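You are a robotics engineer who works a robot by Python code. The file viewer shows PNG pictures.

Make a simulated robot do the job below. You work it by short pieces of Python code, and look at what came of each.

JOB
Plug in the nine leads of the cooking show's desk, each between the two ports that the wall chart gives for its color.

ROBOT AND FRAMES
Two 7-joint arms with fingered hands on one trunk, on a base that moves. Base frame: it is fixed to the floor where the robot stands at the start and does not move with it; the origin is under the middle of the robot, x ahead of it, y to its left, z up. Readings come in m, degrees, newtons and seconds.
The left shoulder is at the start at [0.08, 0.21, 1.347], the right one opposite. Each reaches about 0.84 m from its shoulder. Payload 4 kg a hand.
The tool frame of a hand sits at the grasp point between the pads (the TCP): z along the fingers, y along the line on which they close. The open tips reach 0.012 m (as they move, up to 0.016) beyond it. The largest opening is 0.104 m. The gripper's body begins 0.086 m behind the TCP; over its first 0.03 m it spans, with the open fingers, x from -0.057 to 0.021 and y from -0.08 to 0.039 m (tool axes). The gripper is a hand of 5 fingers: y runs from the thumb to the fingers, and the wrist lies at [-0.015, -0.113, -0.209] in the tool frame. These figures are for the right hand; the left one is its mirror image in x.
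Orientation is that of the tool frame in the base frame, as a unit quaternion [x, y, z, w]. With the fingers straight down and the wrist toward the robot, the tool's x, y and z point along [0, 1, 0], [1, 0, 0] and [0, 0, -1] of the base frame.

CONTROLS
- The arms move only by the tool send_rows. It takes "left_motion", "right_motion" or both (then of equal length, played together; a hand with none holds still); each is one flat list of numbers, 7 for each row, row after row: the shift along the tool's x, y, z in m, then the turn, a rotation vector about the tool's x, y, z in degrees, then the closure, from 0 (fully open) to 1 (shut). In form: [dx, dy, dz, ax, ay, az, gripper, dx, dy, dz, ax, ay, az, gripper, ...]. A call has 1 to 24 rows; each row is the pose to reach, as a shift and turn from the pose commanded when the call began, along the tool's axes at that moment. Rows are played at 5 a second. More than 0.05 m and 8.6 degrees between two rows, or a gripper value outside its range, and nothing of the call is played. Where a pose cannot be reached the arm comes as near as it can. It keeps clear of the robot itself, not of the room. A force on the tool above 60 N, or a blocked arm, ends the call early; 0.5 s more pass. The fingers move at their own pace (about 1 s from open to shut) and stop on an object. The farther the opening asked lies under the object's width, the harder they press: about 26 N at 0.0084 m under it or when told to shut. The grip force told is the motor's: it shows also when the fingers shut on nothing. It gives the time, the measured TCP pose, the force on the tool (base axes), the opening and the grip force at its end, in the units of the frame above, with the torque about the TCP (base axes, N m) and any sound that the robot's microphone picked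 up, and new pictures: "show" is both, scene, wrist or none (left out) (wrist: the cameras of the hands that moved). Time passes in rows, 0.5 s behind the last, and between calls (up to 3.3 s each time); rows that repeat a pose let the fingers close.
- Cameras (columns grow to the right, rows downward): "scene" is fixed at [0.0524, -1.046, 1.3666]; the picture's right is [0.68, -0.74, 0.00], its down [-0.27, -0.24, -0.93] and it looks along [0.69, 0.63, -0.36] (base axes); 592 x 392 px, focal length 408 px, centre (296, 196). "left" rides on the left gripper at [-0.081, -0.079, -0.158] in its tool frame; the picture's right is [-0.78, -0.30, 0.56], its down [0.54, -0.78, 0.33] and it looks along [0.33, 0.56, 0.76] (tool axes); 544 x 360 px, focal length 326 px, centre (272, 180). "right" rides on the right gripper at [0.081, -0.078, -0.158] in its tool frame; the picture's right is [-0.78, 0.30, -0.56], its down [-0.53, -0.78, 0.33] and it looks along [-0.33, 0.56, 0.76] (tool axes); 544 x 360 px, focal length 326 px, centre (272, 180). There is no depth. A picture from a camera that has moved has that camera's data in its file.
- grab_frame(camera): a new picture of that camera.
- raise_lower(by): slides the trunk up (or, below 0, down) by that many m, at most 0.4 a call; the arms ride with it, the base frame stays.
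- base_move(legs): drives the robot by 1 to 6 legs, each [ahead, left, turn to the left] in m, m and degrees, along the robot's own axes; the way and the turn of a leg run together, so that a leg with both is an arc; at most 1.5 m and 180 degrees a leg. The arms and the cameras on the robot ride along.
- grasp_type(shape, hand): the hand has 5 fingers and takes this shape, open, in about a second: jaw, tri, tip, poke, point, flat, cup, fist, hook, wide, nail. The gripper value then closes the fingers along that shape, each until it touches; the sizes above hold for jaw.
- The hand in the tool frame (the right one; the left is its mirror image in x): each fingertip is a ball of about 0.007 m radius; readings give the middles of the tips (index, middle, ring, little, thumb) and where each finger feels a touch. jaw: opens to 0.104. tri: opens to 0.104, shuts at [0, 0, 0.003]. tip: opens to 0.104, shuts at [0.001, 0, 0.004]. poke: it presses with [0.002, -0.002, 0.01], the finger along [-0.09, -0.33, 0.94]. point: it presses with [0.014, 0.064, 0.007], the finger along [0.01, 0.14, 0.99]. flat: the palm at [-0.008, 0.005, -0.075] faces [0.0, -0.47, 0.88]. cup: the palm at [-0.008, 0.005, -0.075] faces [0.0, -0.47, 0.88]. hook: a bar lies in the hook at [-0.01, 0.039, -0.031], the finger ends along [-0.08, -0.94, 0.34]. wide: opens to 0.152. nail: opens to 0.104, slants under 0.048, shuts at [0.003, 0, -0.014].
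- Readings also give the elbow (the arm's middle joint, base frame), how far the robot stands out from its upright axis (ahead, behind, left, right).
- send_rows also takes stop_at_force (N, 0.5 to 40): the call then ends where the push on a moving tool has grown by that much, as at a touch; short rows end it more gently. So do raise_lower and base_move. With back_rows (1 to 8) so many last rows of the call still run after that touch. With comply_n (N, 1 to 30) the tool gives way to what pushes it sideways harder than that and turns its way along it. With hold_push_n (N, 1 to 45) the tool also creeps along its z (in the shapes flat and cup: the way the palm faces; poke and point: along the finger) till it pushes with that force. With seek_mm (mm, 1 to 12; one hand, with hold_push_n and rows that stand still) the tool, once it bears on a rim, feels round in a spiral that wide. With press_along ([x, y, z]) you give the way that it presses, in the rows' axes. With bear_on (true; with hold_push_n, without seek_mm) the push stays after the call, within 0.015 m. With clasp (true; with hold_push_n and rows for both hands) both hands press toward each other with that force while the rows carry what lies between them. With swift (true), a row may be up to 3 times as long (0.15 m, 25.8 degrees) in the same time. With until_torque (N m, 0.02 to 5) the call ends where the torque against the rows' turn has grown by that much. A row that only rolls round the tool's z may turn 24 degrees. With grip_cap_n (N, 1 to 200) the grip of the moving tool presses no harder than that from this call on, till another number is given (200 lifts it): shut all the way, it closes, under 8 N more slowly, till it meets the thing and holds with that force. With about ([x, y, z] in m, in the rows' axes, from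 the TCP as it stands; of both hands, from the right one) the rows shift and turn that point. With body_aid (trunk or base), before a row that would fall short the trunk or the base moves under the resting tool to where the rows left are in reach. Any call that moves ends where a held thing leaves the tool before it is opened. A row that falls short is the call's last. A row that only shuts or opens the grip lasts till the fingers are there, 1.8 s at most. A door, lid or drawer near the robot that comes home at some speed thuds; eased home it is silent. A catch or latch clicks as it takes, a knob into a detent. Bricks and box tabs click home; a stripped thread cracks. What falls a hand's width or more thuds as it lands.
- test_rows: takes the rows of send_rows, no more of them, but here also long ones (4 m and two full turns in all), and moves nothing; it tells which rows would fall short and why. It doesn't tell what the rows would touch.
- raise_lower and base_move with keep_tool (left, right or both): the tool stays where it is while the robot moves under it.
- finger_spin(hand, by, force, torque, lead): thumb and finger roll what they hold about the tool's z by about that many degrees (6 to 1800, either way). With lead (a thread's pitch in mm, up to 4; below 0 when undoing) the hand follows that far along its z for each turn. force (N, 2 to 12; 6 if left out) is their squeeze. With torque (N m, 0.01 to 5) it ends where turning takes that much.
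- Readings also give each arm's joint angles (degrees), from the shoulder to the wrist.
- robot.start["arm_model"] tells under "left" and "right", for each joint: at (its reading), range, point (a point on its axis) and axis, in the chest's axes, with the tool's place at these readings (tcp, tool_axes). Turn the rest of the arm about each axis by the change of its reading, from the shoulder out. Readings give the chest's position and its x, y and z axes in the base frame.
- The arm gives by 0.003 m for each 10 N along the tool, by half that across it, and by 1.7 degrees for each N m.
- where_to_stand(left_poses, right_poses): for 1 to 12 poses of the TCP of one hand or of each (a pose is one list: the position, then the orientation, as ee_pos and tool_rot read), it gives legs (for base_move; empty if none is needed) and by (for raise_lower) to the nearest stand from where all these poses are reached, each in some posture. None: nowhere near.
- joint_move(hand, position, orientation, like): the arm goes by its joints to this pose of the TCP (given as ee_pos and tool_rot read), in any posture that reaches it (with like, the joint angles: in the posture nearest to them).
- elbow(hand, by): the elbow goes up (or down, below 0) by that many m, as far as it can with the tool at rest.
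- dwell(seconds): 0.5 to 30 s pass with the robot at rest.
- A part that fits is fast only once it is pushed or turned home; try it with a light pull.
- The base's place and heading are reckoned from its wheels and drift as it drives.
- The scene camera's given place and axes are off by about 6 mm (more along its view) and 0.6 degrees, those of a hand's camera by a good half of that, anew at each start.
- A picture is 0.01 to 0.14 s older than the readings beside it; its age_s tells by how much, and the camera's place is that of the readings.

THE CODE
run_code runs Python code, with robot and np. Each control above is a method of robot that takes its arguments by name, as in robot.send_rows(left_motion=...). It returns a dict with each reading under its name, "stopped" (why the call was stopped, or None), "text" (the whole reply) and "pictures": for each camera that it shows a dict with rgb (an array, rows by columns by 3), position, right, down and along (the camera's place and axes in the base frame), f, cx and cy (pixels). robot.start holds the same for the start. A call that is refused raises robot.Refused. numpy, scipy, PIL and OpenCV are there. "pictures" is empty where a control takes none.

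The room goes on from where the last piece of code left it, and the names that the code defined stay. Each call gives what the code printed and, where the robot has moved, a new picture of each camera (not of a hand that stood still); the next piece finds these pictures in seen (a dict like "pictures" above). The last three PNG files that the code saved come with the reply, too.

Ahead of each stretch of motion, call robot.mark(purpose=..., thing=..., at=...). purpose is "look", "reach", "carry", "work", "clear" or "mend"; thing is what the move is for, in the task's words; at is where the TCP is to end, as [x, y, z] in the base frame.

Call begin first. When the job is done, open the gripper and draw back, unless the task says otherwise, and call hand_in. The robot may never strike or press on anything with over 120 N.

Request:
begin()

```text
The code runs in /workdir/runs/start0.
t: 0.0
left_ee_pos: [0.4836, 0.0481, 1.0993]
left_tool_rot: [0.707, 0.707, -0.001, -0.001]
left_wrist_force: [0.5, 0.6, 0.1]
left_moment: [-0.01, -0.04, 0.02]
left_opening: 0.1038
left_grip_force: 0.1
left_shape: jaw
left_fingertips: [[-0.0065, 0.0586, 0.0028], [0.0111, 0.0599, 0.0037], [0.0276, 0.0603, 0.0], [0.0426, 0.057, -0.0183], [0.0005, -0.058, 0.0019]]
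left_joint angles: [-27.1, 30.0, 0.2, 106.8, -16.3, -102.4, 18.4]
left_elbow: [0.1983, 0.1502, 1.0771]
right_ee_pos: [0.3267, -0.2752, 1.1037]
right_tool_rot: [0.707, 0.707, 0.0, 0.0]
right_wrist_force: [-0.6, 0.2, 0.1]
right_moment: [0.04, 0.02, -0.03]
right_opening: 0.1035
right_grip_force: 0.0
right_shape: jaw
right_fingertips: [[0.0058, 0.0586, 0.0033], [-0.0106, 0.0593, 0.0036], [-0.0279, 0.0591, -0.0011], [-0.0431, 0.0576, -0.0187], [0.0001, -0.058, 0.0019]]
right_joint angles: [15.5, 7.1, 16.4, 142.0, 18.6, -115.2, -19.2]
right_elbow: [0.0967, -0.2104, 1.047]
trunk travel left (down, up): [-0.722, 0.118]
robot x, y, heading: [-0.0033, -0.001, -0.3]
stands out: [0.56, 0.27, 0.296, 0.338]
chest position: [0.0026, -0.0001, 1.3475]
chest axes: [[1.0, 0.0, -0.0018], [0.0, 1.0, 0.0006], [0.0018, -0.0006, 1.0]]
at 0 s; pictures: scene, right, left
```

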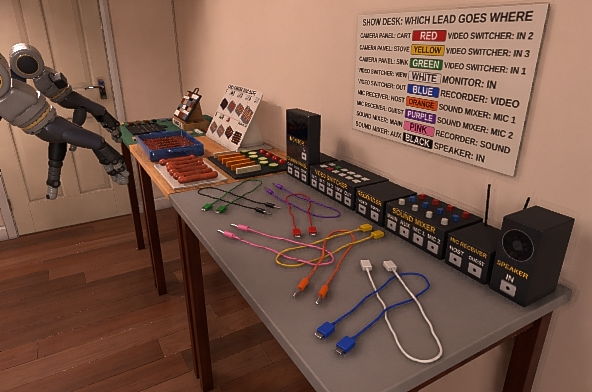

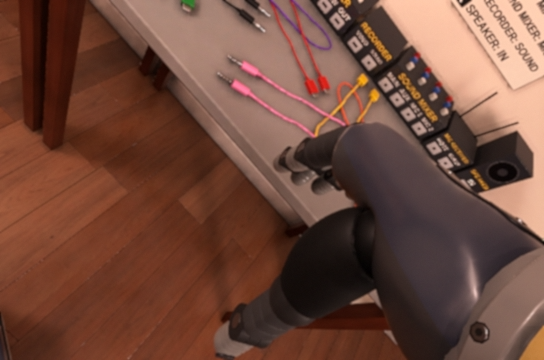

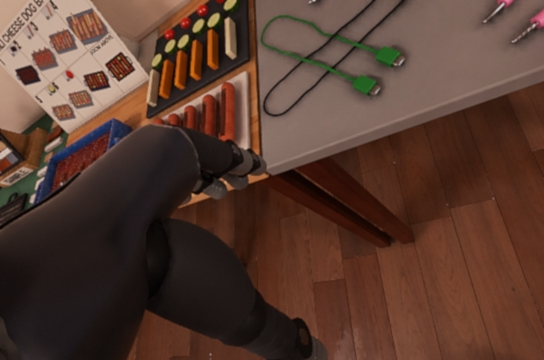

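```python
from PIL import Image
import numpy as np
print(robot.start.keys())
for k,v in robot.start['pictures'].items():
    print(k,{a:(b if a!='rgb' else b.shape) for a,b in v.items()})
print(robot.start['arm_model'])
print([m for m in dir(robot) if not m.startswith('_')])
def crop(p,box,s,name):
    im=Image.fromarray(p['rgb'] if isinstance(p,dict) else p).crop(box)
    im=im.resize((int(im.width*s),int(im.height*s)),Image.BICUBIC); im.save(name)
P=robot.start['pictures']
crop(P['scene'],(340,0,560,185),5,'a.png')
crop(P['scene'],(270,100,570,320),5,'b.png')
crop(P['scene'],(180,170,460,370),5,'c.png')
```

```text
dict_keys(['stopped', 'text', 't', 'left_ee_pos', 'left_tool_rot', 'left_wrist_force', 'left_moment', 'left_opening', 'left_grip_force', 'left_shape', 'left_fingertips', 'left_joint angles', 'left_elbow', 'right_ee_pos', 'right_tool_rot', 'right_wrist_force', 'right_moment', 'right_opening', 'right_grip_force', 'right_shape', 'right_fingertips', 'right_joint angles', 'right_elbow', 'trunk travel left (down, up)', 'robot x, y, heading', 'stands out', 'chest position', 'chest axes', 'pictures', 'arm_model'])
scene {'position': array([ 0.0524, -1.046 ,  1.3666]), 'right': array([ 0.6752, -0.7376,  0.    ]), 'down': array([-0.2659, -0.2434, -0.9327]), 'along': array([ 0.688 ,  0.6298, -0.3605]), 'f': 408.1, 'cx': 296.0, 'cy': 196.0, 'age_s': 0.041, 'rgb': (392, 592, 3)}
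right {'position': array([ 0.2506, -0.1952,  1.2617]), 'right': array([ 0.2951, -0.7778,  0.5549]), 'down': array([-0.7782, -0.5326, -0.3327]), 'along': array([ 0.5543, -0.3336, -0.7625]), 'f': 326.5, 'cx': 272.0, 'cy': 180.0, 'age_s': 0.045, 'rgb': (360, 544, 3)}
left {'position': array([ 0.4058, -0.0346,  1.2591]), 'right': array([-0.2968, -0.7758, -0.5568]), 'down': array([-0.7768,  0.5353, -0.3318]), 'along': array([ 0.5554,  0.334 , -0.7615]), 'f': 326.5, 'cx': 272.0, 'cy': 180.0, 'age_s': 0.037, 'rgb': (360, 544, 3)}
{'left': {'at': [-27.06, 30.01, 0.16, 106.82, -16.29, -102.38, 18.43], 'range': [[-107.0, 107.0], [-66.0, 124.0], [-147.0, 147.0], [2.0, 147.0], [-164.0, 164.0], [-115.0, 115.0], [-172.0, 172.0]], 'point': [[0.0774, 0.2108, 0.0701], [0.0775, 0.2108, 0.0001], [0.1177, 0.1902, -0.0777], [0.1962, 0.1502, -0.2694], [0.2416, 0.1272, -0.1856], [0.3659, 0.0643, -0.0365], [0.4082, 0.0642, -0.0923]], 'axis': [[-0.0018, 0.0006, 1.0], [-0.4549, -0.8906, -0.0003], [-0.447, 0.228, 0.865], [-0.4528, -0.8916, 0.001], [-0.6091, 0.3085, -0.7307], [-0.252, -0.9488, -0.1905], [-0.6039, 0.0004, 0.797]], 'slides': [False, False, False, False, False, False, False], 'tcp': [0.4799, 0.0492, -0.2455], 'tool_axes': [[0.0001, 1.0, -0.0005], [1.0, -0.0001, 0.0027], [0.0027, -0.0005, -1.0]]}, 'right': {'at': [15.49, 7.1, 16.41, 141.95, 18.63, -115.18, -19.25], 'range': [[-107.0, 107.0], [-66.0, 124.0], [-147.0, 147.0], [2.0, 147.0], [-164.0, 164.0], [-115.0, 115.0], [-172.0, 172.0]], 'point': [[0.0774, -0.2092, 0.0704], [0.0775, -0.2092, 0.0004], [0.0884, -0.2123, -0.0889], [0.097, -0.2088, -0.2997], [0.1229, -0.2287, -0.2072], [0.2093, -0.2895, -0.0327], [0.2516, -0.2896, -0.0885]], 'axis': [[0.0018, -0.0006, -1.0], [-0.2671, -0.9637, 0.0], [0.121, -0.0336, -0.9921], [-0.5264, -0.8495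, -0.0354], [0.4234, -0.2981, 0.8555], [-0.2633, -0.944, -0.1986], [0.6042, -0.0009, -0.7968]], 'slides': [False, False, False, False, False, False, False], 'tcp': [0.3234, -0.2747, -0.2416], 'tool_axes': [[0.0007, 1.0, -0.0006], [1.0, -0.0007, 0.003], [0.003, -0.0006, -1.0]]}}
['Refused', 'start']
at 0 s; pictures: a.png, b.png, c.png
```

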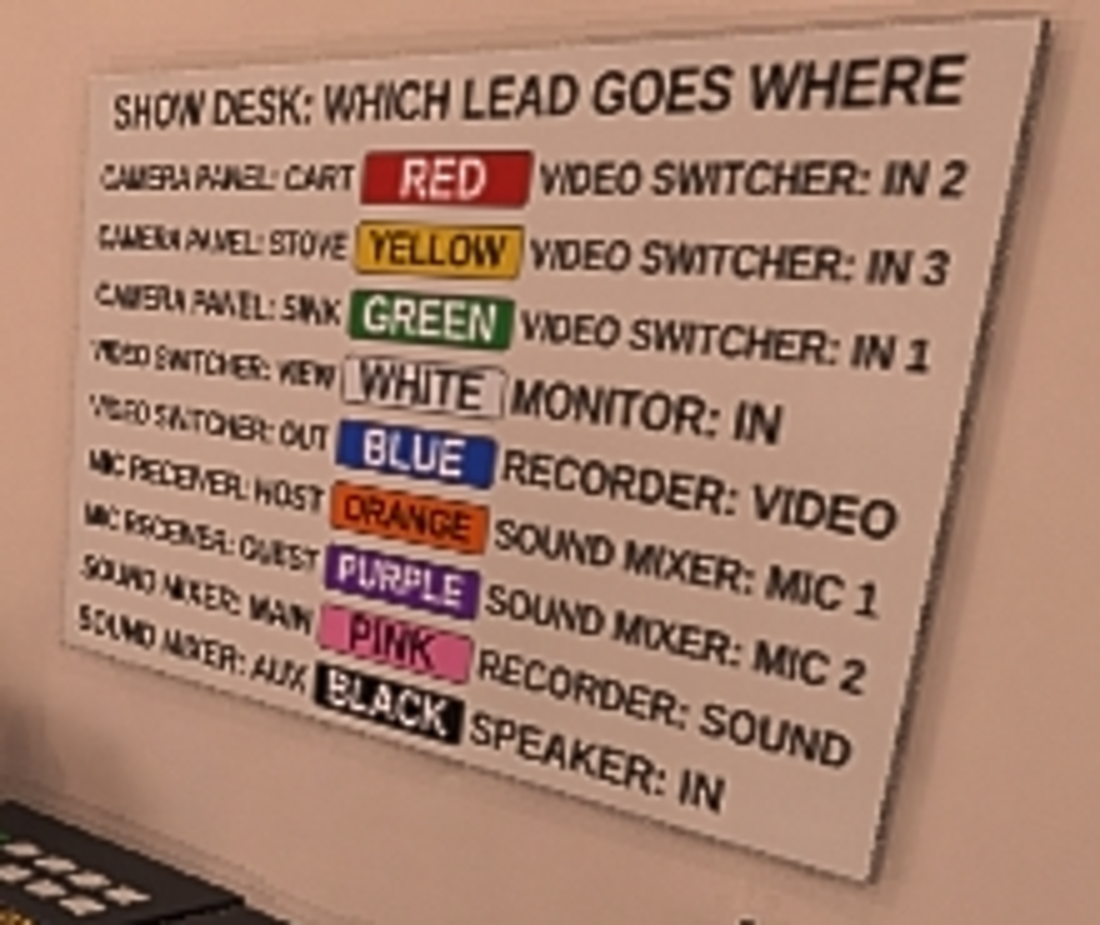

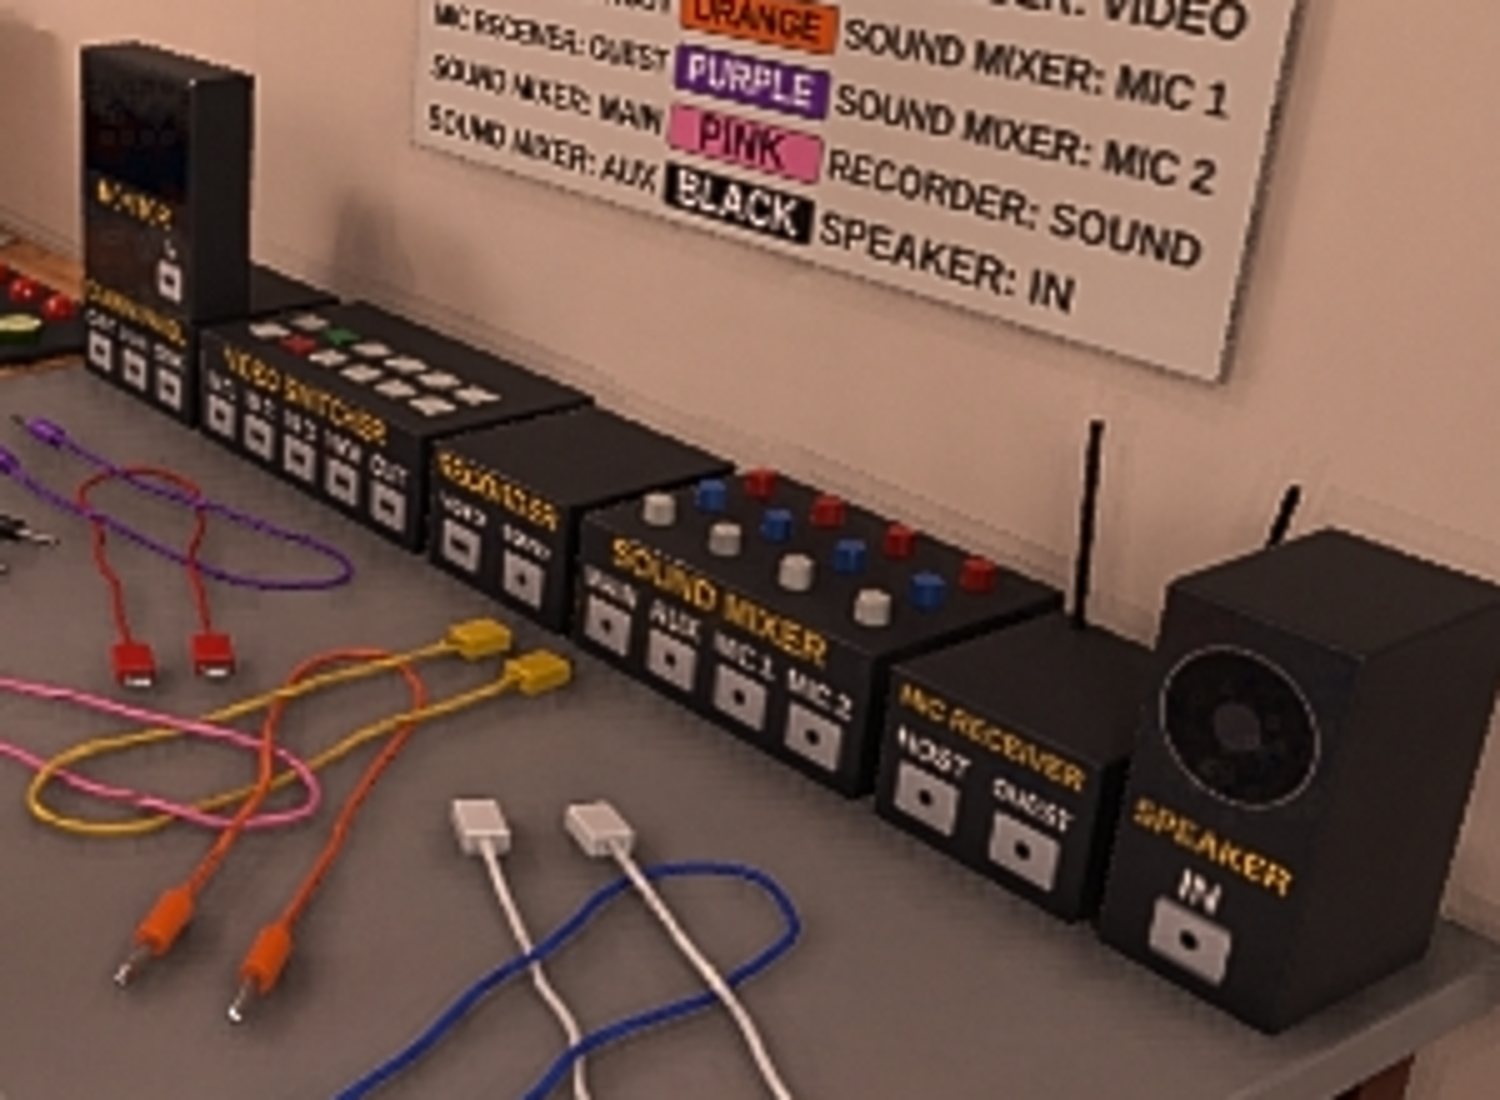

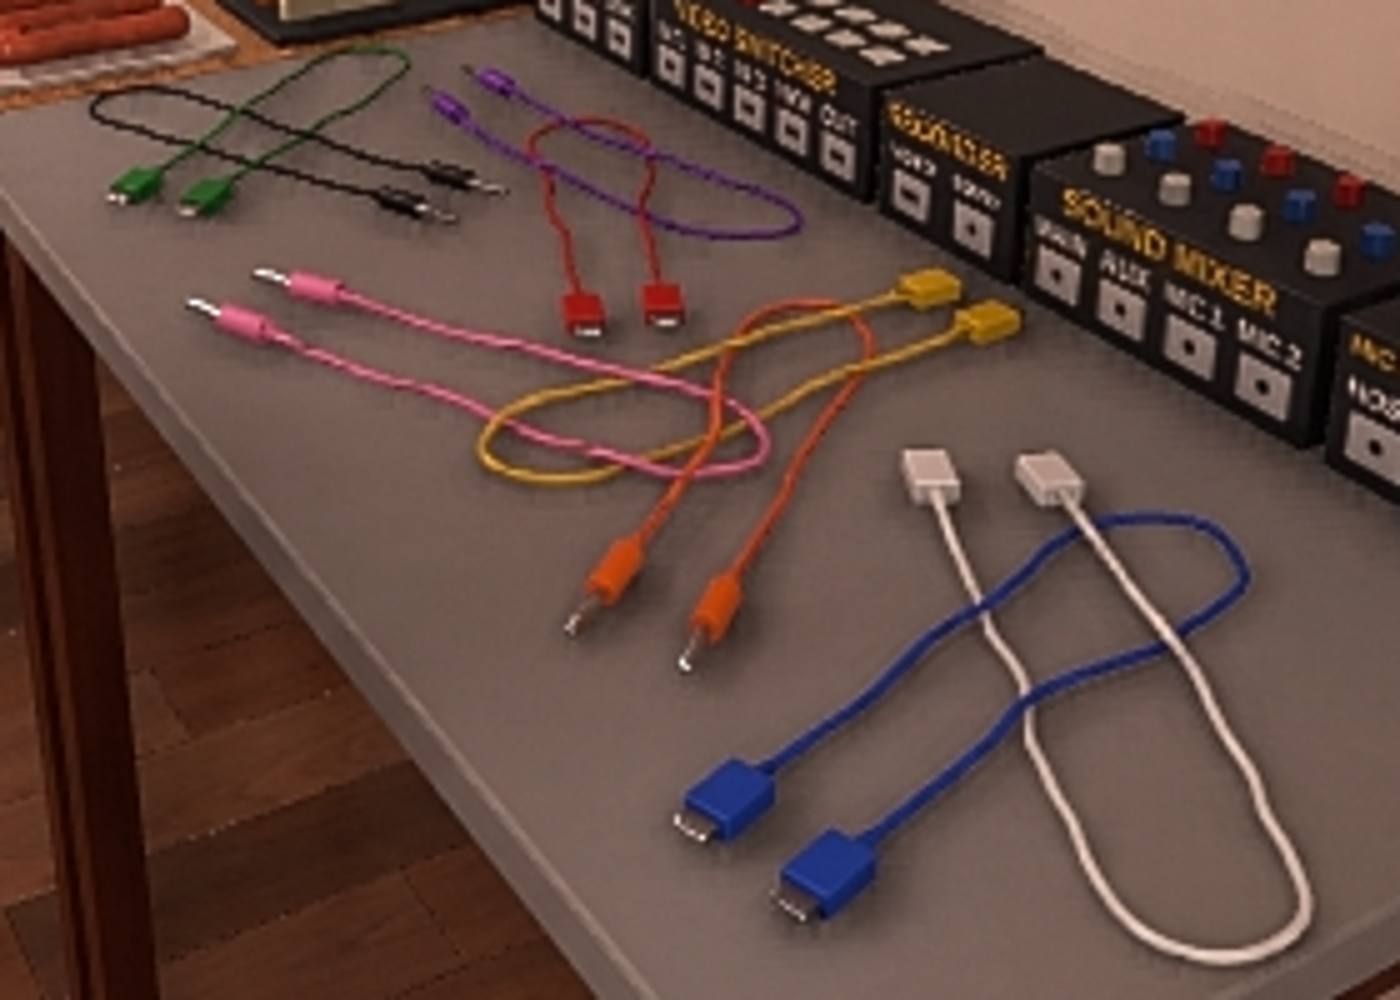

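```python
import time, cv2
from scipy.spatial.transform import Rotation as Rot
from scipy.optimize import least_squares
def avg(cam,n=6):
    fr=[robot.grab_frame(camera=cam) for i in range(n)]
    ps=[f['pictures'][cam] for f in fr]
    p=dict(ps[-1]); p['rgb']=np.clip(np.mean([q['rgb'].astype(float) for q in ps],0)+.5,0,255).astype(np.uint8)
    return p,fr
S0,fr=avg('scene'); print(fr[0].keys(), fr[0]['text'], fr[-1]['text'])
R0,_=avg('right'); L0,_=avg('left')
crop(R0,(130,0,544,220),3.5,'a.png')
crop(L0,(240,0,544,190),4.5,'b.png')
crop(S0,(160,90,380,260),6,'c.png')
```

```text
dict_keys(['stopped', 'text', 'taken', 'pictures']) taken taken
at 0 s; pictures: a.png, b.png, c.png
```

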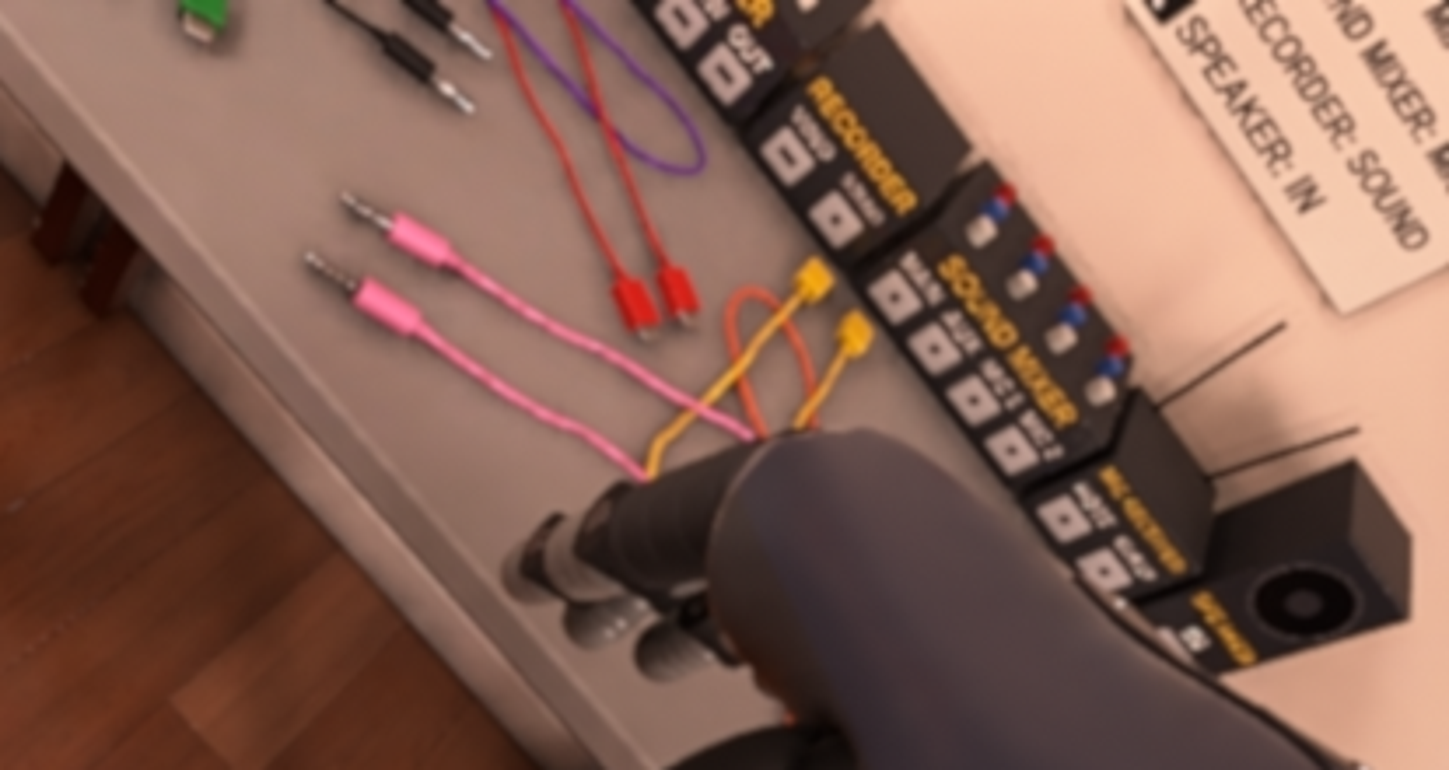

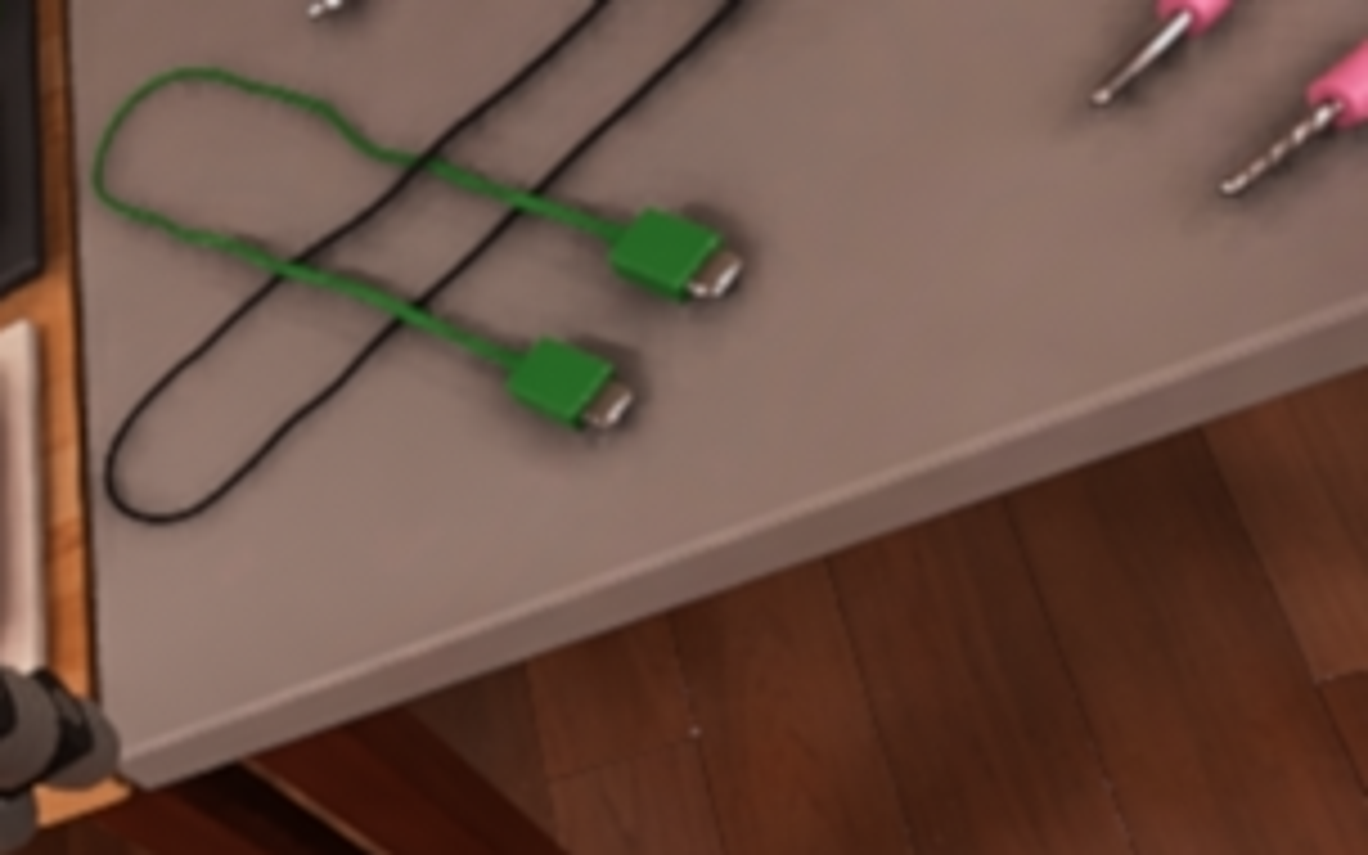

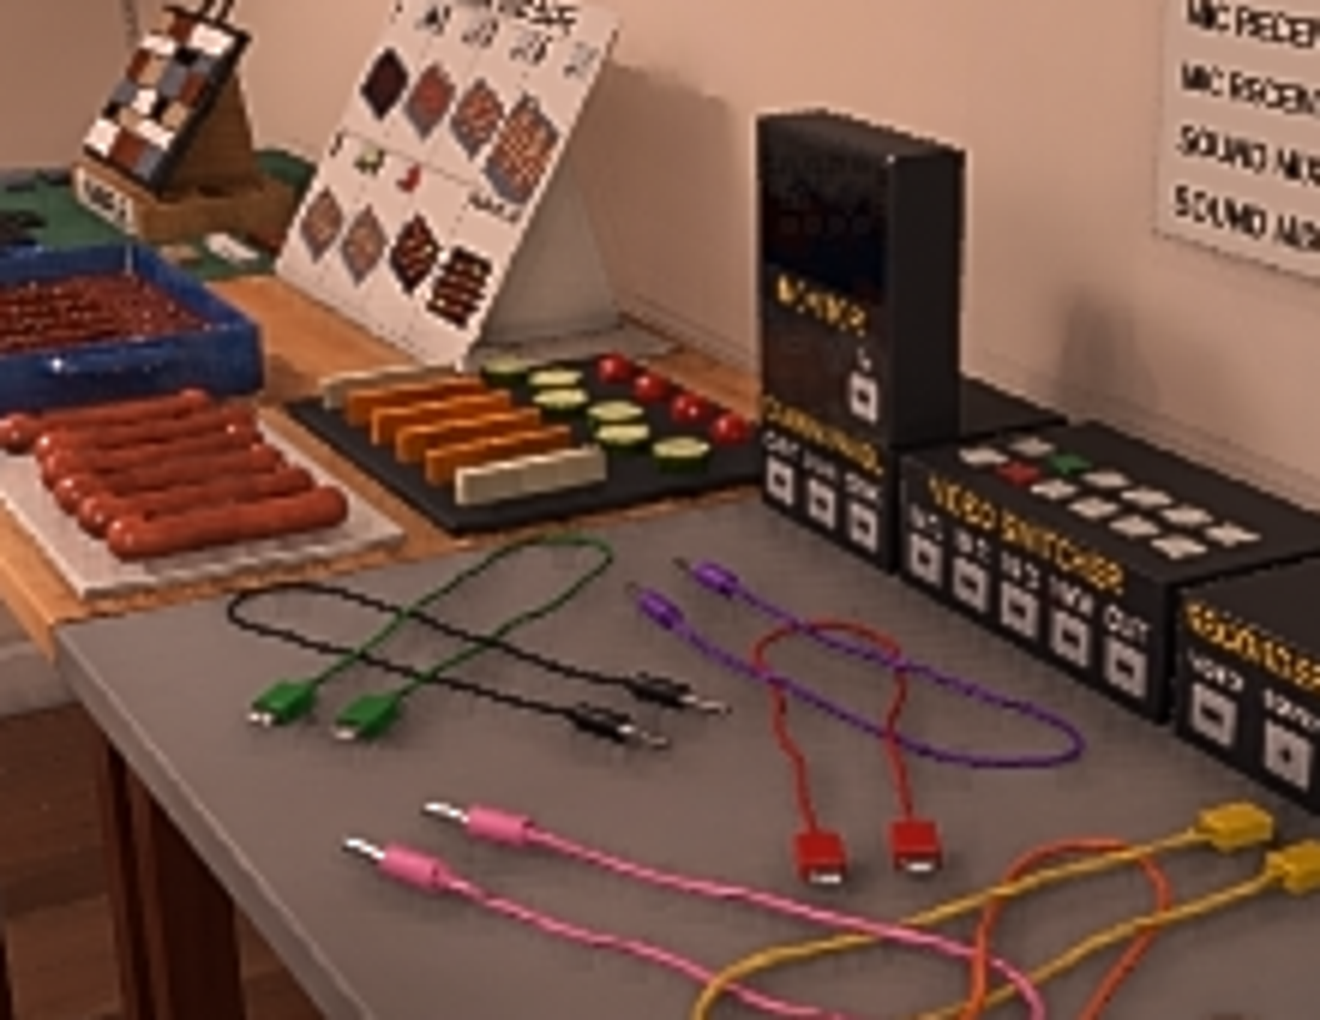

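```python
np.set_printoptions(precision=4,suppress=True,linewidth=160)
def ray(p,u,v):
    d=np.array(p['along'])+np.array(p['right'])*(u-p['cx'])/p['f']+np.array(p['down'])*(v-p['cy'])/p['f']
    return np.array(p['position']),d/np.linalg.norm(d)
def proj(p,X):
    X=np.asarray(X,float)-np.array(p['position']); z=X@np.array(p['along'])
    return np.stack([p['cx']+p['f']*(X@np.array(p['right']))/z,p['cy']+p['f']*(X@np.array(p['down']))/z],-1)
def tri(*obs):
    A=np.zeros((3,3));b=np.zeros(3)
    for p,u,v in obs:
        o,d=ray(p,u,v);M=np.eye(3)-np.outer(d,d);A+=M;b+=M@o
    X=np.linalg.solve(A,b)
    return X,[np.round(proj(p,X)-[u,v],1).tolist() for p,u,v in obs]
def onz(p,u,v,z):
    o,d=ray(p,u,v);return o+d*(z-o[2])/d[2]
def onx(p,u,v,x):
    o,d=ray(p,u,v);return o+d*(x-o[0])/d[0]
sc=lambda u,v:(S0,160+u/6,90+v/6)
sb=lambda u,v:(S0,270+u/5,100+v/5)
sd=lambda u,v:(S0,180+u/5,170+v/5)
rr=lambda u,v:(R0,130+u/3.5,v/3.5)
ll=lambda u,v:(L0,240+u/4.5,v/4.5)
print('pink1',tri(sc(425,805),rr(343,198),ll(1095,100)))
print('pink2',tri(sc(345,843),rr(306,259),ll(1225,190)))
print('greenA',tri(sc(285,700),ll(560,380)))
print('greenB',tri(sc(370,715),ll(665,252)))
print('red1',tri(sc(820,852),rr(633,303)))
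print('red2',tri(sc(916,843),rr(678,290)))
print('yel1',tri(sb(480,637),rr(813,281)))
print('yel2',tri(sb(540,673),rr(853,333)))
print('corner',tri(sc(55,628),ll(112,768)))
for n,a,b in [('view',(342,483),(681,15)),('out',(388,506),(724,75)),('video',(461,547),(787,157)),('sound',(523,578),(835,219)),('main',(607,624),(895,296)),('aux',(671,659),(935,348)),('mic1',(739,697),(974,400)),('mic2',(812,736),(1011,451)),('host',(926,798),(1063,519)),('guest',(1021,850),(1104,572))]:
    print(n,tri(sb(*a),rr(*b)))
```

```text
pink1 (array([ 0.6974, -0.2069,  0.8753]), [[0.0, 1.1], [0.1, -3.9], [3.4, 0.2]])
pink2 (array([ 0.6502, -0.2085,  0.8741]), [[0.2, 0.8], [0.2, -3.5], [3.5, 1.1]])
greenA (array([ 0.729 , -0.0542,  0.8792]), [[-0.1, 0.1], [-0.1, -0.2]])
greenB (array([ 0.7473, -0.1008,  0.8781]), [[-0.1, 0.1], [-0.1, -0.4]])
red1 (array([ 0.7851, -0.3746,  0.8727]), [[-0.9, 1.8], [1.9, -2.1]])
red2 (array([ 0.8231, -0.3995,  0.8721]), [[-0.8, 1.7], [1.7, -1.9]])
yel1 (array([ 0.9364, -0.497 ,  0.8711]), [[-0.8, 2.3], [2.1, -2.2]])
yel2 (array([ 0.9263, -0.5422,  0.8683]), [[-0.8, 2.2], [2.0, -2.0]])
corner (array([0.7123, 0.1407, 0.8727]), [[-0.3, 0.2], [-0.3, -0.7]])
view (array([ 1.0348, -0.3271,  0.8898]), [[-0.7, 2.1], [2.1, -2.6]])
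out (array([ 1.0205, -0.3727,  0.8894]), [[-0.8, 2.5], [2.5, -2.9]])
video (array([ 1.0018, -0.4394,  0.8877]), [[-0.8, 2.3], [2.3, -2.5]])
sound (array([ 0.9871, -0.4913,  0.8877]), [[-0.9, 2.5], [2.4, -2.5]])
main (array([ 0.9672, -0.5573,  0.8872]), [[-0.8, 2.4], [2.2, -2.2]])
aux (array([ 0.9542, -0.6031,  0.8863]), [[-0.8, 2.4], [2.1, -2.0]])
mic1 (array([ 0.9402, -0.6489,  0.8855]), [[-0.8, 2.4], [2.0, -1.9]])
mic2 (array([ 0.9266, -0.6943,  0.8846]), [[-1.0, 2.7], [2.2, -2.0]])
host (array([ 0.9089, -0.7585,  0.883 ]), [[-1.0, 2.6], [2.1, -1.8]])
guest (array([ 0.8926, -0.808 ,  0.8833]), [[-1.0, 2.6], [2.0, -1.6]])
at 0 s; pictures: none, as the robot has not moved
```

```python
from PIL import ImageDraw
TH=np.radians(-16.4)
Nn=np.array([np.cos(TH),np.sin(TH),0]); Ll=np.array([-np.sin(TH),np.cos(TH),0]); Zz=np.array([0,0,1.])
def D2B(n,l,z): return Nn*n+Ll*l+Zz*z
def B2D(X): X=np.asarray(X); return np.stack([X@Nn,X@Ll,X[...,2]],-1)
def topview(p,z,nr,lr,res=0.001,name=None,grid=0.05):
    ns=np.arange(nr[1],nr[0],-res); ls=np.arange(lr[1],lr[0],-res)
    LL,NN=np.meshgrid(ls,ns)
    X=NN[...,None]*Nn+LL[...,None]*Ll+z*Zz
    uv=proj(p,X).astype(np.float32)-0.5
    im=cv2.remap(p['rgb'],uv[...,0],uv[...,1],cv2.INTER_CUBIC)
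    im=Image.fromarray(im); d=ImageDraw.Draw(im,'RGBA')
    if grid:
        for n in np.arange(np.ceil(nr[0]/grid)*grid,nr[1],grid):
            y=(nr[1]-n)/res; d.line([(0,y),(im.width,y)],fill=(0,255,255,50)); d.text((2,y),'%.2f'%n,fill=(255,255,0,255))
        for l in np.arange(np.ceil(lr[0]/grid)*grid,lr[1],grid):
            x=(lr[1]-l)/res; d.line([(x,0),(x,im.height)],fill=(0,255,255,50)); d.text((x,2),'%.2f'%l,fill=(255,255,0,255))
    if name: im.save(name)
    return im
topview(S0,0.870,(0.58,1.2),(-0.72,0.42),0.00075,'a.png')
for X in [(1.0348,-0.3271,0.8898),(0.8926,-0.808,0.8833),(0.7123,0.1407,0.8727)]: print(B2D(X))
```

```text
[ 1.0851 -0.0216  0.8898]
[ 1.0844 -0.5231  0.8833]
[0.6436 0.3361 0.8727]
at 0 s; pictures: a.png
```

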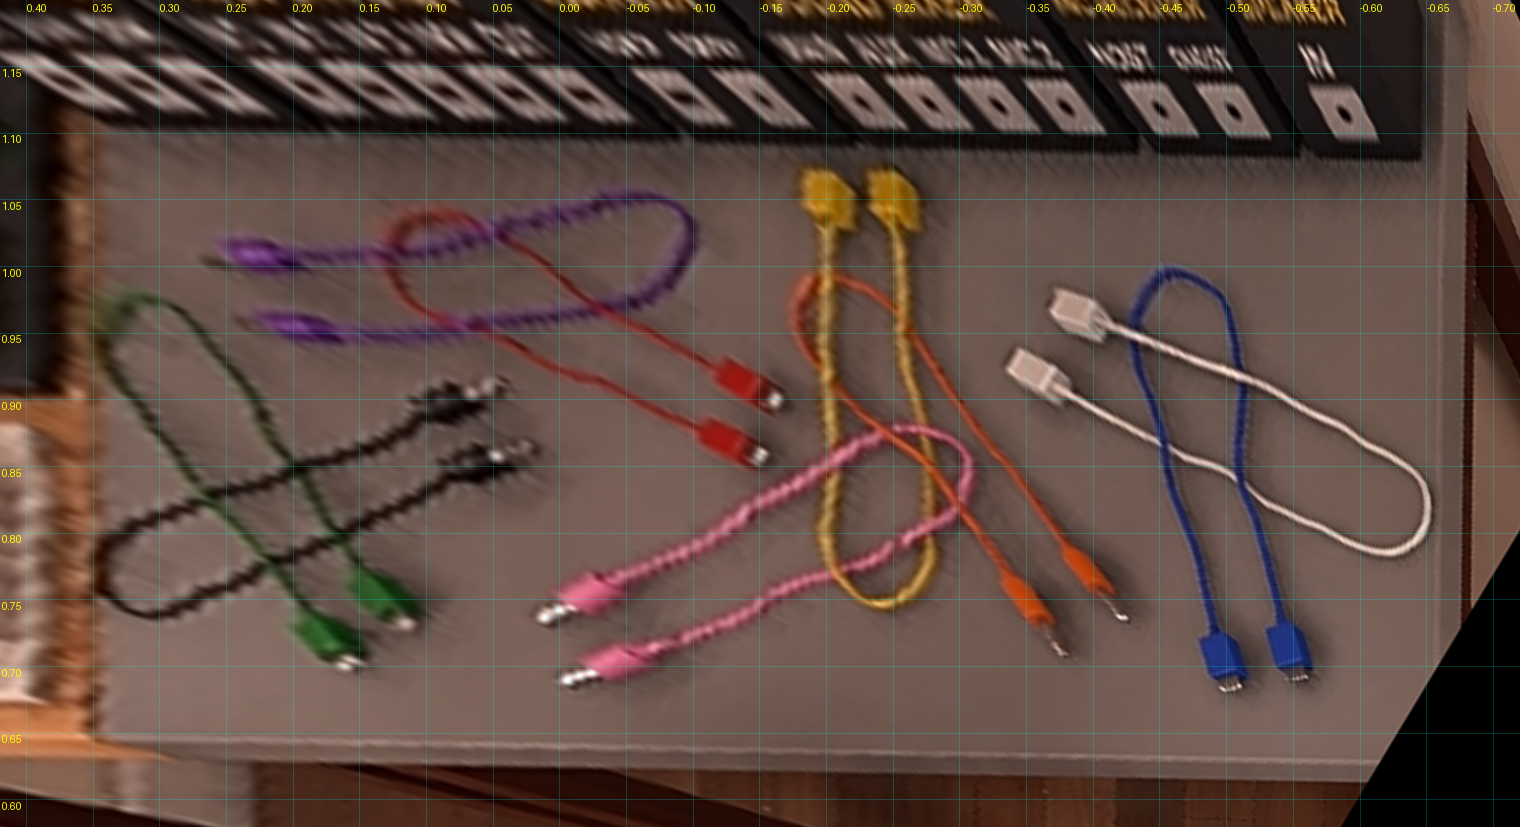

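```python
robot.mark(purpose="reach",thing="the leads' plugs",at=[0.4836,0.0481,1.0993])
r=robot.grasp_type(shape='tip',hand='left'); print(r['left_fingertips'])
r=robot.grasp_type(shape='tip',hand='right'); print(r['text'])
print(onz(R0,3,330,0.0),onz(R0,3,330,0.2),onz(R0,8,358,0.2))
```

```text
[[-0.0012, 0.0581, 0.0028], [0.0093, -0.0038, -0.0426], [0.0253, -0.0077, -0.0504], [0.036, -0.009, -0.0551], [0.0005, -0.058, 0.0019]]
t: 1.8
left_ee_pos: [0.4836, 0.0477, 1.0991]
left_tool_rot: [0.707, 0.707, 0.0, -0.002]
left_wrist_force: [0.3, -0.3, -0.7]
left_moment: [0.0, 0.0, 0.0]
left_opening: 0.1043
left_grip_force: 0.0
left_shape: tip
left_fingertips: [[-0.0002, 0.0584, 0.0024], [0.0094, -0.0046, -0.047], [0.025, -0.0074, -0.0556], [0.0364, -0.0081, -0.0627], [0.0007, -0.0607, 0.002]]
left_joint angles: [-27.1, 30.1, 0.1, 106.7, -16.3, -102.4, 18.5]
left_elbow: [0.1977, 0.1491, 1.0759]
right_ee_pos: [0.3265, -0.2756, 1.1035]
right_tool_rot: [0.708, 0.706, 0.0, -0.001]
right_wrist_force: [-0.2, -0.2, -0.3]
right_moment: [-0.01, 0.01, 0.0]
right_opening: 0.1031
right_grip_force: 0.1
right_shape: tip
right_fingertips: [[0.0006, 0.0588, 0.0034], [-0.0087, -0.0042, -0.0413], [-0.0261, -0.0076, -0.0501], [-0.0361, -0.0093, -0.0554], [0.0001, -0.058, 0.0019]]
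right_joint angles: [15.6, 7.1, 16.5, 141.9, 18.7, -115.2, -19.3]
right_elbow: [0.0967, -0.2104, 1.047]
trunk travel left (down, up): [-0.722, 0.118]
robot x, y, heading: [-0.0033, -0.001, -0.3]
stands out: [0.552, 0.27, 0.296, 0.339]
chest position: [0.0025, -0.0001, 1.3475]
chest axes: [[1.0, 0.0, -0.0018], [0.0, 1.0, 0.0006], [0.0018, -0.0006, 1.0]]
[ 0.208  -0.1377  0.    ] [ 0.2147 -0.1468  0.2   ] [ 0.1678 -0.1914  0.2   ]
at 2 s; pictures: scene
```

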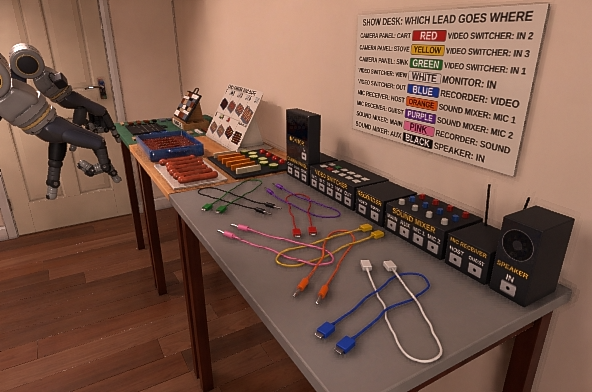

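```python
last=r
R1,_=avg('right',3); L1,_=avg('left',3); S1,_=avg('scene',3)
im=np.concatenate([R1['rgb'],L1['rgb']],1); Image.fromarray(im).resize((1632,540),Image.BICUBIC).save('a.png')
crop(S1,(0,30,150,220),6,'b.png')
AM=robot.start['arm_model']
def fk(hand,q):
    m=AM[hand]; T=np.eye(4); pts=[]
    for i in range(7):
        a=np.array(m['axis'][i]);a=a/np.linalg.norm(a);p=np.array(m['point'][i])
        pts.append(T[:3,:3]@p+T[:3,3])
        R=Rot.from_rotvec(a*np.radians(q[i]-m['at'][i])).as_matrix()
        A=np.eye(4);A[:3,:3]=R;A[:3,3]=p-R@p
        T=T@A
    return T[:3,:3]@np.array(m['tcp'])+T[:3,3],T[:3,:3]@np.array(m['tool_axes']).T,pts
print(fk('right',[0,0,0,2,0,0,0])); print(fk('left',[0,0,0,2,0,0,0]))
for k in ['right','left']:
    p=robot.start['pictures'][k]; R=Rot.from_quat(robot.start[k+'_tool_rot']).as_matrix()
    print(k,R.T@(p['position']-robot.start[k+'_ee_pos']),R.T@p['right'],R.T@p['down'],R.T@p['along'])
```

```text
(array([ 0.0625, -0.1947, -0.8353]), array([[ 0.0002,  0.8202, -0.5721],
       [ 1.    , -0.0005, -0.0004],
       [-0.0007, -0.5721, -0.8202]]), [array([ 0.0774, -0.2092,  0.0704]), array([ 0.0775, -0.2092,  0.0004]), array([ 0.0777, -0.2093, -0.0896]), array([ 0.0581, -0.2094, -0.2997]), array([ 0.0816, -0.2095, -0.3949]), array([ 0.0891, -0.2096, -0.5988]), array([ 0.0917, -0.2097, -0.6688])])
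(array([ 0.0625,  0.1953, -0.8356]), array([[ 0.0001,  0.8203, -0.572 ],
       [ 1.    , -0.0004, -0.0005],
       [-0.0006, -0.572 , -0.8203]]), [array([0.0774, 0.2108, 0.0701]), array([0.0775, 0.2108, 0.0001]), array([ 0.0777,  0.2106, -0.0899]), array([ 0.0581,  0.2106, -0.2999]), array([ 0.0816,  0.2105, -0.3951]), array([ 0.0891,  0.2105, -0.599 ]), array([ 0.0917,  0.2104, -0.669 ])])
right [ 0.08   -0.0761 -0.158 ] [-0.7778  0.2951 -0.5549] [-0.5326 -0.7782  0.3327] [-0.3336  0.5543  0.7625]
left [-0.0827 -0.0783 -0.1596] [-0.7758 -0.2952  0.5576] [ 0.5353 -0.7759  0.334 ] [0.334  0.5576 0.7599]
at 2 s; pictures: a.png, b.png
```

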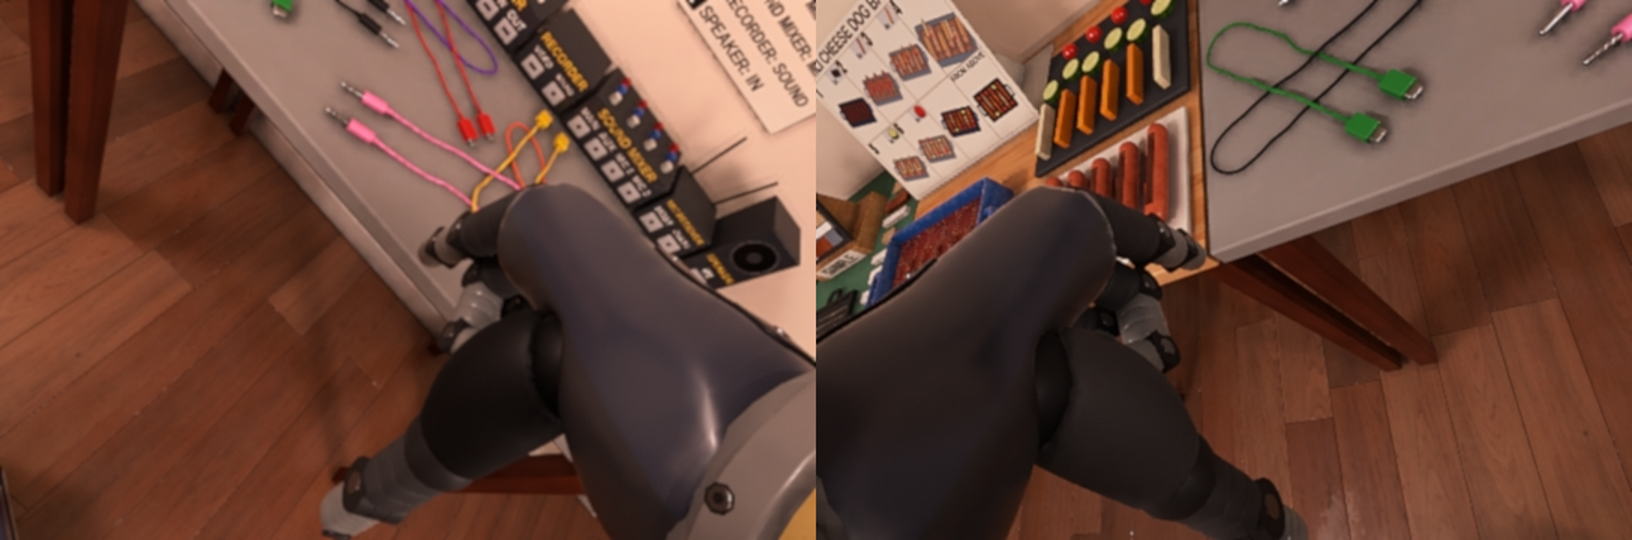

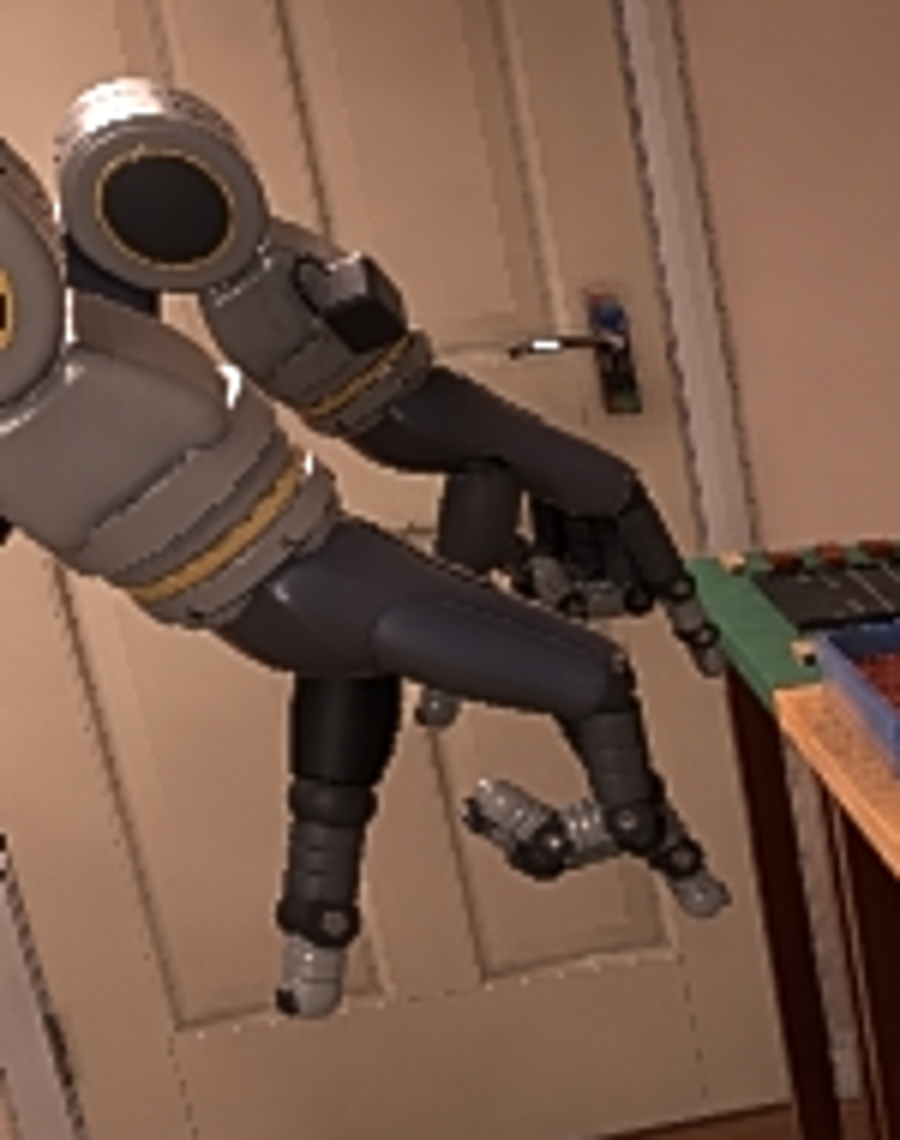

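```python
ALPHA=35.
def toolR(hand,phi,alpha=ALPHA,roll=0.):
    # in the desk frame (n,l,z); plug points along heading phi
    a=np.radians(alpha);f=np.array([np.cos(np.radians(phi)),np.sin(np.radians(phi)),0.])
    z=np.sin(a)*f-np.cos(a)*Zz; x=np.cos(a)*f+np.sin(a)*Zz
    if hand=='left': x=-x
    R=np.stack([x,np.cross(z,x),z],1)
    return Rot.from_rotvec(f*np.radians(roll)).as_matrix()@R
def fkJ(hand,q):
    m=AM[hand]; R=np.eye(3); t=np.zeros(3); P=[];A=[]
    for i in range(7):
        a=np.array(m['axis'][i]);a=a/np.linalg.norm(a);p=np.array(m['point'][i])
        P.append(R@p+t);A.append(R@a)
        th=np.radians(q[i]-m['at'][i]);K=np.array([[0,-a[2],a[1]],[a[2],0,-a[0]],[-a[1],a[0],0]])
        Ri=np.eye(3)+np.sin(th)*K+(1-np.cos(th))*K@K
        t=t+R@(p-Ri@p);R=R@Ri
    x=R@np.array(m['tcp'])+t;P=np.array(P);A=np.array(A)
    J=np.concatenate([np.cross(A,x-P).T,A.T],0)
    return x,R@np.array(m['tool_axes']).T,J,P
RNG=np.array(AM['left']['range']);MID=RNG.mean(1);HALF=(RNG[:,1]-RNG[:,0])/2
def ik(hand,x,R,q0,it=60,null=0.3):
    q=np.array(q0,float)
    for k in range(it):
        xc,Rc,J,P=fkJ(hand,q)
        e=np.concatenate([x-xc,0.3*Rot.from_matrix(R@Rc.T).as_rotvec()]);J=J.copy();J[3:]*=0.3
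        Ji=J.T@np.linalg.inv(J@J.T+1e-4*np.eye(6))
        dq=Ji@e
        u=(q-MID)/HALF
        if k<it-8: dq+=(np.eye(7)-Ji@J)@(-null*u**5)
        s=np.abs(dq).max()
        if s>0.3:dq*=0.3/s
        q=np.clip(q+np.degrees(dq),RNG[:,0],RNG[:,1])
    xc,Rc,J,P=fkJ(hand,q)
    err=np.linalg.norm(np.concatenate([x-xc,0.3*Rot.from_matrix(R@Rc.T).as_rotvec()]))
    return q,err,np.min(np.minimum(q-RNG[:,0],RNG[:,1]-q)),P[3]
q0={h:np.array(robot.start[h+'_joint angles']) for h in ['left','right']}
for zc in [1.347,1.25]:
  for nb in [0.38,0.43]:
    print('chest z',zc,'base n',nb)
    for dl in [0.2,0.1,0,-0.1,-0.2,-0.3,-0.4,-0.5,-0.6]:
        q,e,m,el=ik('right',np.array([1.073-nb,dl,0.887-zc]),toolR('right',0),q0['right'])
        print('  ',dl,np.round(q),round(e,4),round(m),el+[nb,0,zc])
```

```text
chest z 1.347 base n 0.38
   0.2 [-55.  91. -13.   2. -42. -66. 172.] 0.4645 0 [0.6345 0.0334 1.3327]
   0.1 [-46.  88. -12.   2. -44. -61. 172.] 0.4366 0 [0.6668 0.0043 1.3155]
   0 [-36.  76.  -9.   2. -47. -61. 167.] 0.263 0 [ 0.6912 -0.0433  1.2563]
   -0.1 [-25.  59.  -4.   4. -50. -64. 153.] 0.0118 2 [ 0.6828 -0.1077  1.176 ]
   -0.2 [-17.  48.  13.  23. -64. -58. 139.] 0.0 21 [ 0.6571 -0.1423  1.1326]
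   -0.3 [ -8.  44.  19.  31. -63. -50. 126.] 0.0 29 [ 0.6479 -0.1747  1.1172]
   -0.4 [  3.  45.  22.  28. -64. -40. 117.] 0.0 26 [ 0.659  -0.212   1.1242]
   -0.5 [ 18.  55.  19.  10. -69. -30. 118.] 0.0 8 [ 0.6837 -0.2771  1.1613]
   -0.6 [ 32.  72.   5.   2. -82. -18. 140.] 0.2445 0 [ 0.6943 -0.3568  1.2353]
chest z 1.347 base n 0.43
   0.2 [-58.  92. -14.   2. -39. -65. 172.] 0.4945 0 [0.669  0.0443 1.3404]
   0.1 [-49.  82. -12.   2. -40. -65. 172.] 0.344 0 [0.7047 0.0093 1.2857]
   0 [-38.  70. -10.   2. -44. -65. 167.] 0.1752 0 [ 0.7253 -0.0422  1.2245]
   -0.1 [-32.  44.  17.  29. -64. -69. 144.] 0.0 27 [ 0.6712 -0.1     1.12  ]
   -0.2 [-24.  35.  19.  45. -61. -63. 131.] 0.0 41 [ 0.6475 -0.1392  1.0906]
   -0.3 [-13.  31.  19.  50. -56. -54. 119.] 0.0 48 [ 0.642 -0.172  1.081]
   -0.4 [ -1.  33.  24.  48. -53. -44. 106.] 0.0 46 [ 0.6558 -0.1975  1.086 ]
   -0.5 [ 11.  41.  31.  38. -53. -33.  93.] 0.0 36 [ 0.6887 -0.2334  1.1086]
   -0.6 [ 30.  55.  29.  10. -66. -21.  98.] 0.0 8 [ 0.7183 -0.3188  1.163 ]
chest z 1.25 base n 0.38
   0.2 [-52. 101.  -9.   2. -43. -68. 172.] 0.4973 0 [0.645  0.0224 1.2904]
   0.1 [-43.  86.  -6.   2. -45. -74. 162.] 0.2385 0 [ 0.6773 -0.0084  1.2084]
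   0 [-34.  73.  -3.   2. -48. -75. 152.] 0.0428 0 [ 0.6909 -0.0536  1.1421]
   -0.1 [-30.  55.  20.  30. -66. -73. 133.] 0.0 28 [ 0.6568 -0.0847  1.0627]
   -0.2 [-24.  47.  24.  46. -62. -68. 119.] 0.0 44 [ 0.6423 -0.1186  1.0311]
   -0.3 [-14.  43.  24.  51. -56. -61. 107.] 0.0 49 [ 0.643  -0.1561  1.0198]
   -0.4 [ -2.  45.  25.  49. -51. -53.  96.] 0.0 47 [ 0.6558 -0.1935  1.0249]
   -0.5 [ 10.  51.  28.  39. -49. -44.  87.] 0.0 37 [ 0.6781 -0.2399  1.0484]
   -0.6 [ 27.  64.  27.  13. -54. -32.  88.] 0.0 11 [ 0.6964 -0.3202  1.1053]
chest z 1.25 base n 0.43
   0.2 [-54.  98.  -9.   2. -41. -72. 172.] 0.4332 0 [0.6854 0.0322 1.272 ]
   0.1 [-46.  85.  -6.   2. -44. -74. 166.] 0.2542 0 [0.7167 0.0024 1.2067]
   0 [-42.  58.  21.  26. -68. -81. 142.] 0.0 24 [ 0.6845 -0.0422  1.0738]
   -0.1 [-40.  45.  29.  50. -67. -76. 126.] 0.0 39 [ 0.654  -0.0739  1.0253]
   -0.2 [-30.  37.  26.  62. -59. -72. 114.] 0.0 43 [ 0.646  -0.119   0.9992]
   -0.3 [-17.  33.  23.  67. -51. -66. 103.] 0.0 49 [ 0.6475 -0.1589  0.989 ]
   -0.4 [ -4.  34.  25.  65. -44. -58.  91.] 0.0 57 [ 0.6617 -0.1898  0.993 ]
   -0.5 [  8.  41.  29.  57. -40. -48.  78.] 0.0 55 [ 0.6899 -0.2249  1.0118]
   -0.6 [ 21.  52.  33.  39. -39. -38.  68.] 0.0 37 [ 0.7211 -0.2811  1.0513]
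at 2 s; pictures: none, as the robot has not moved
```

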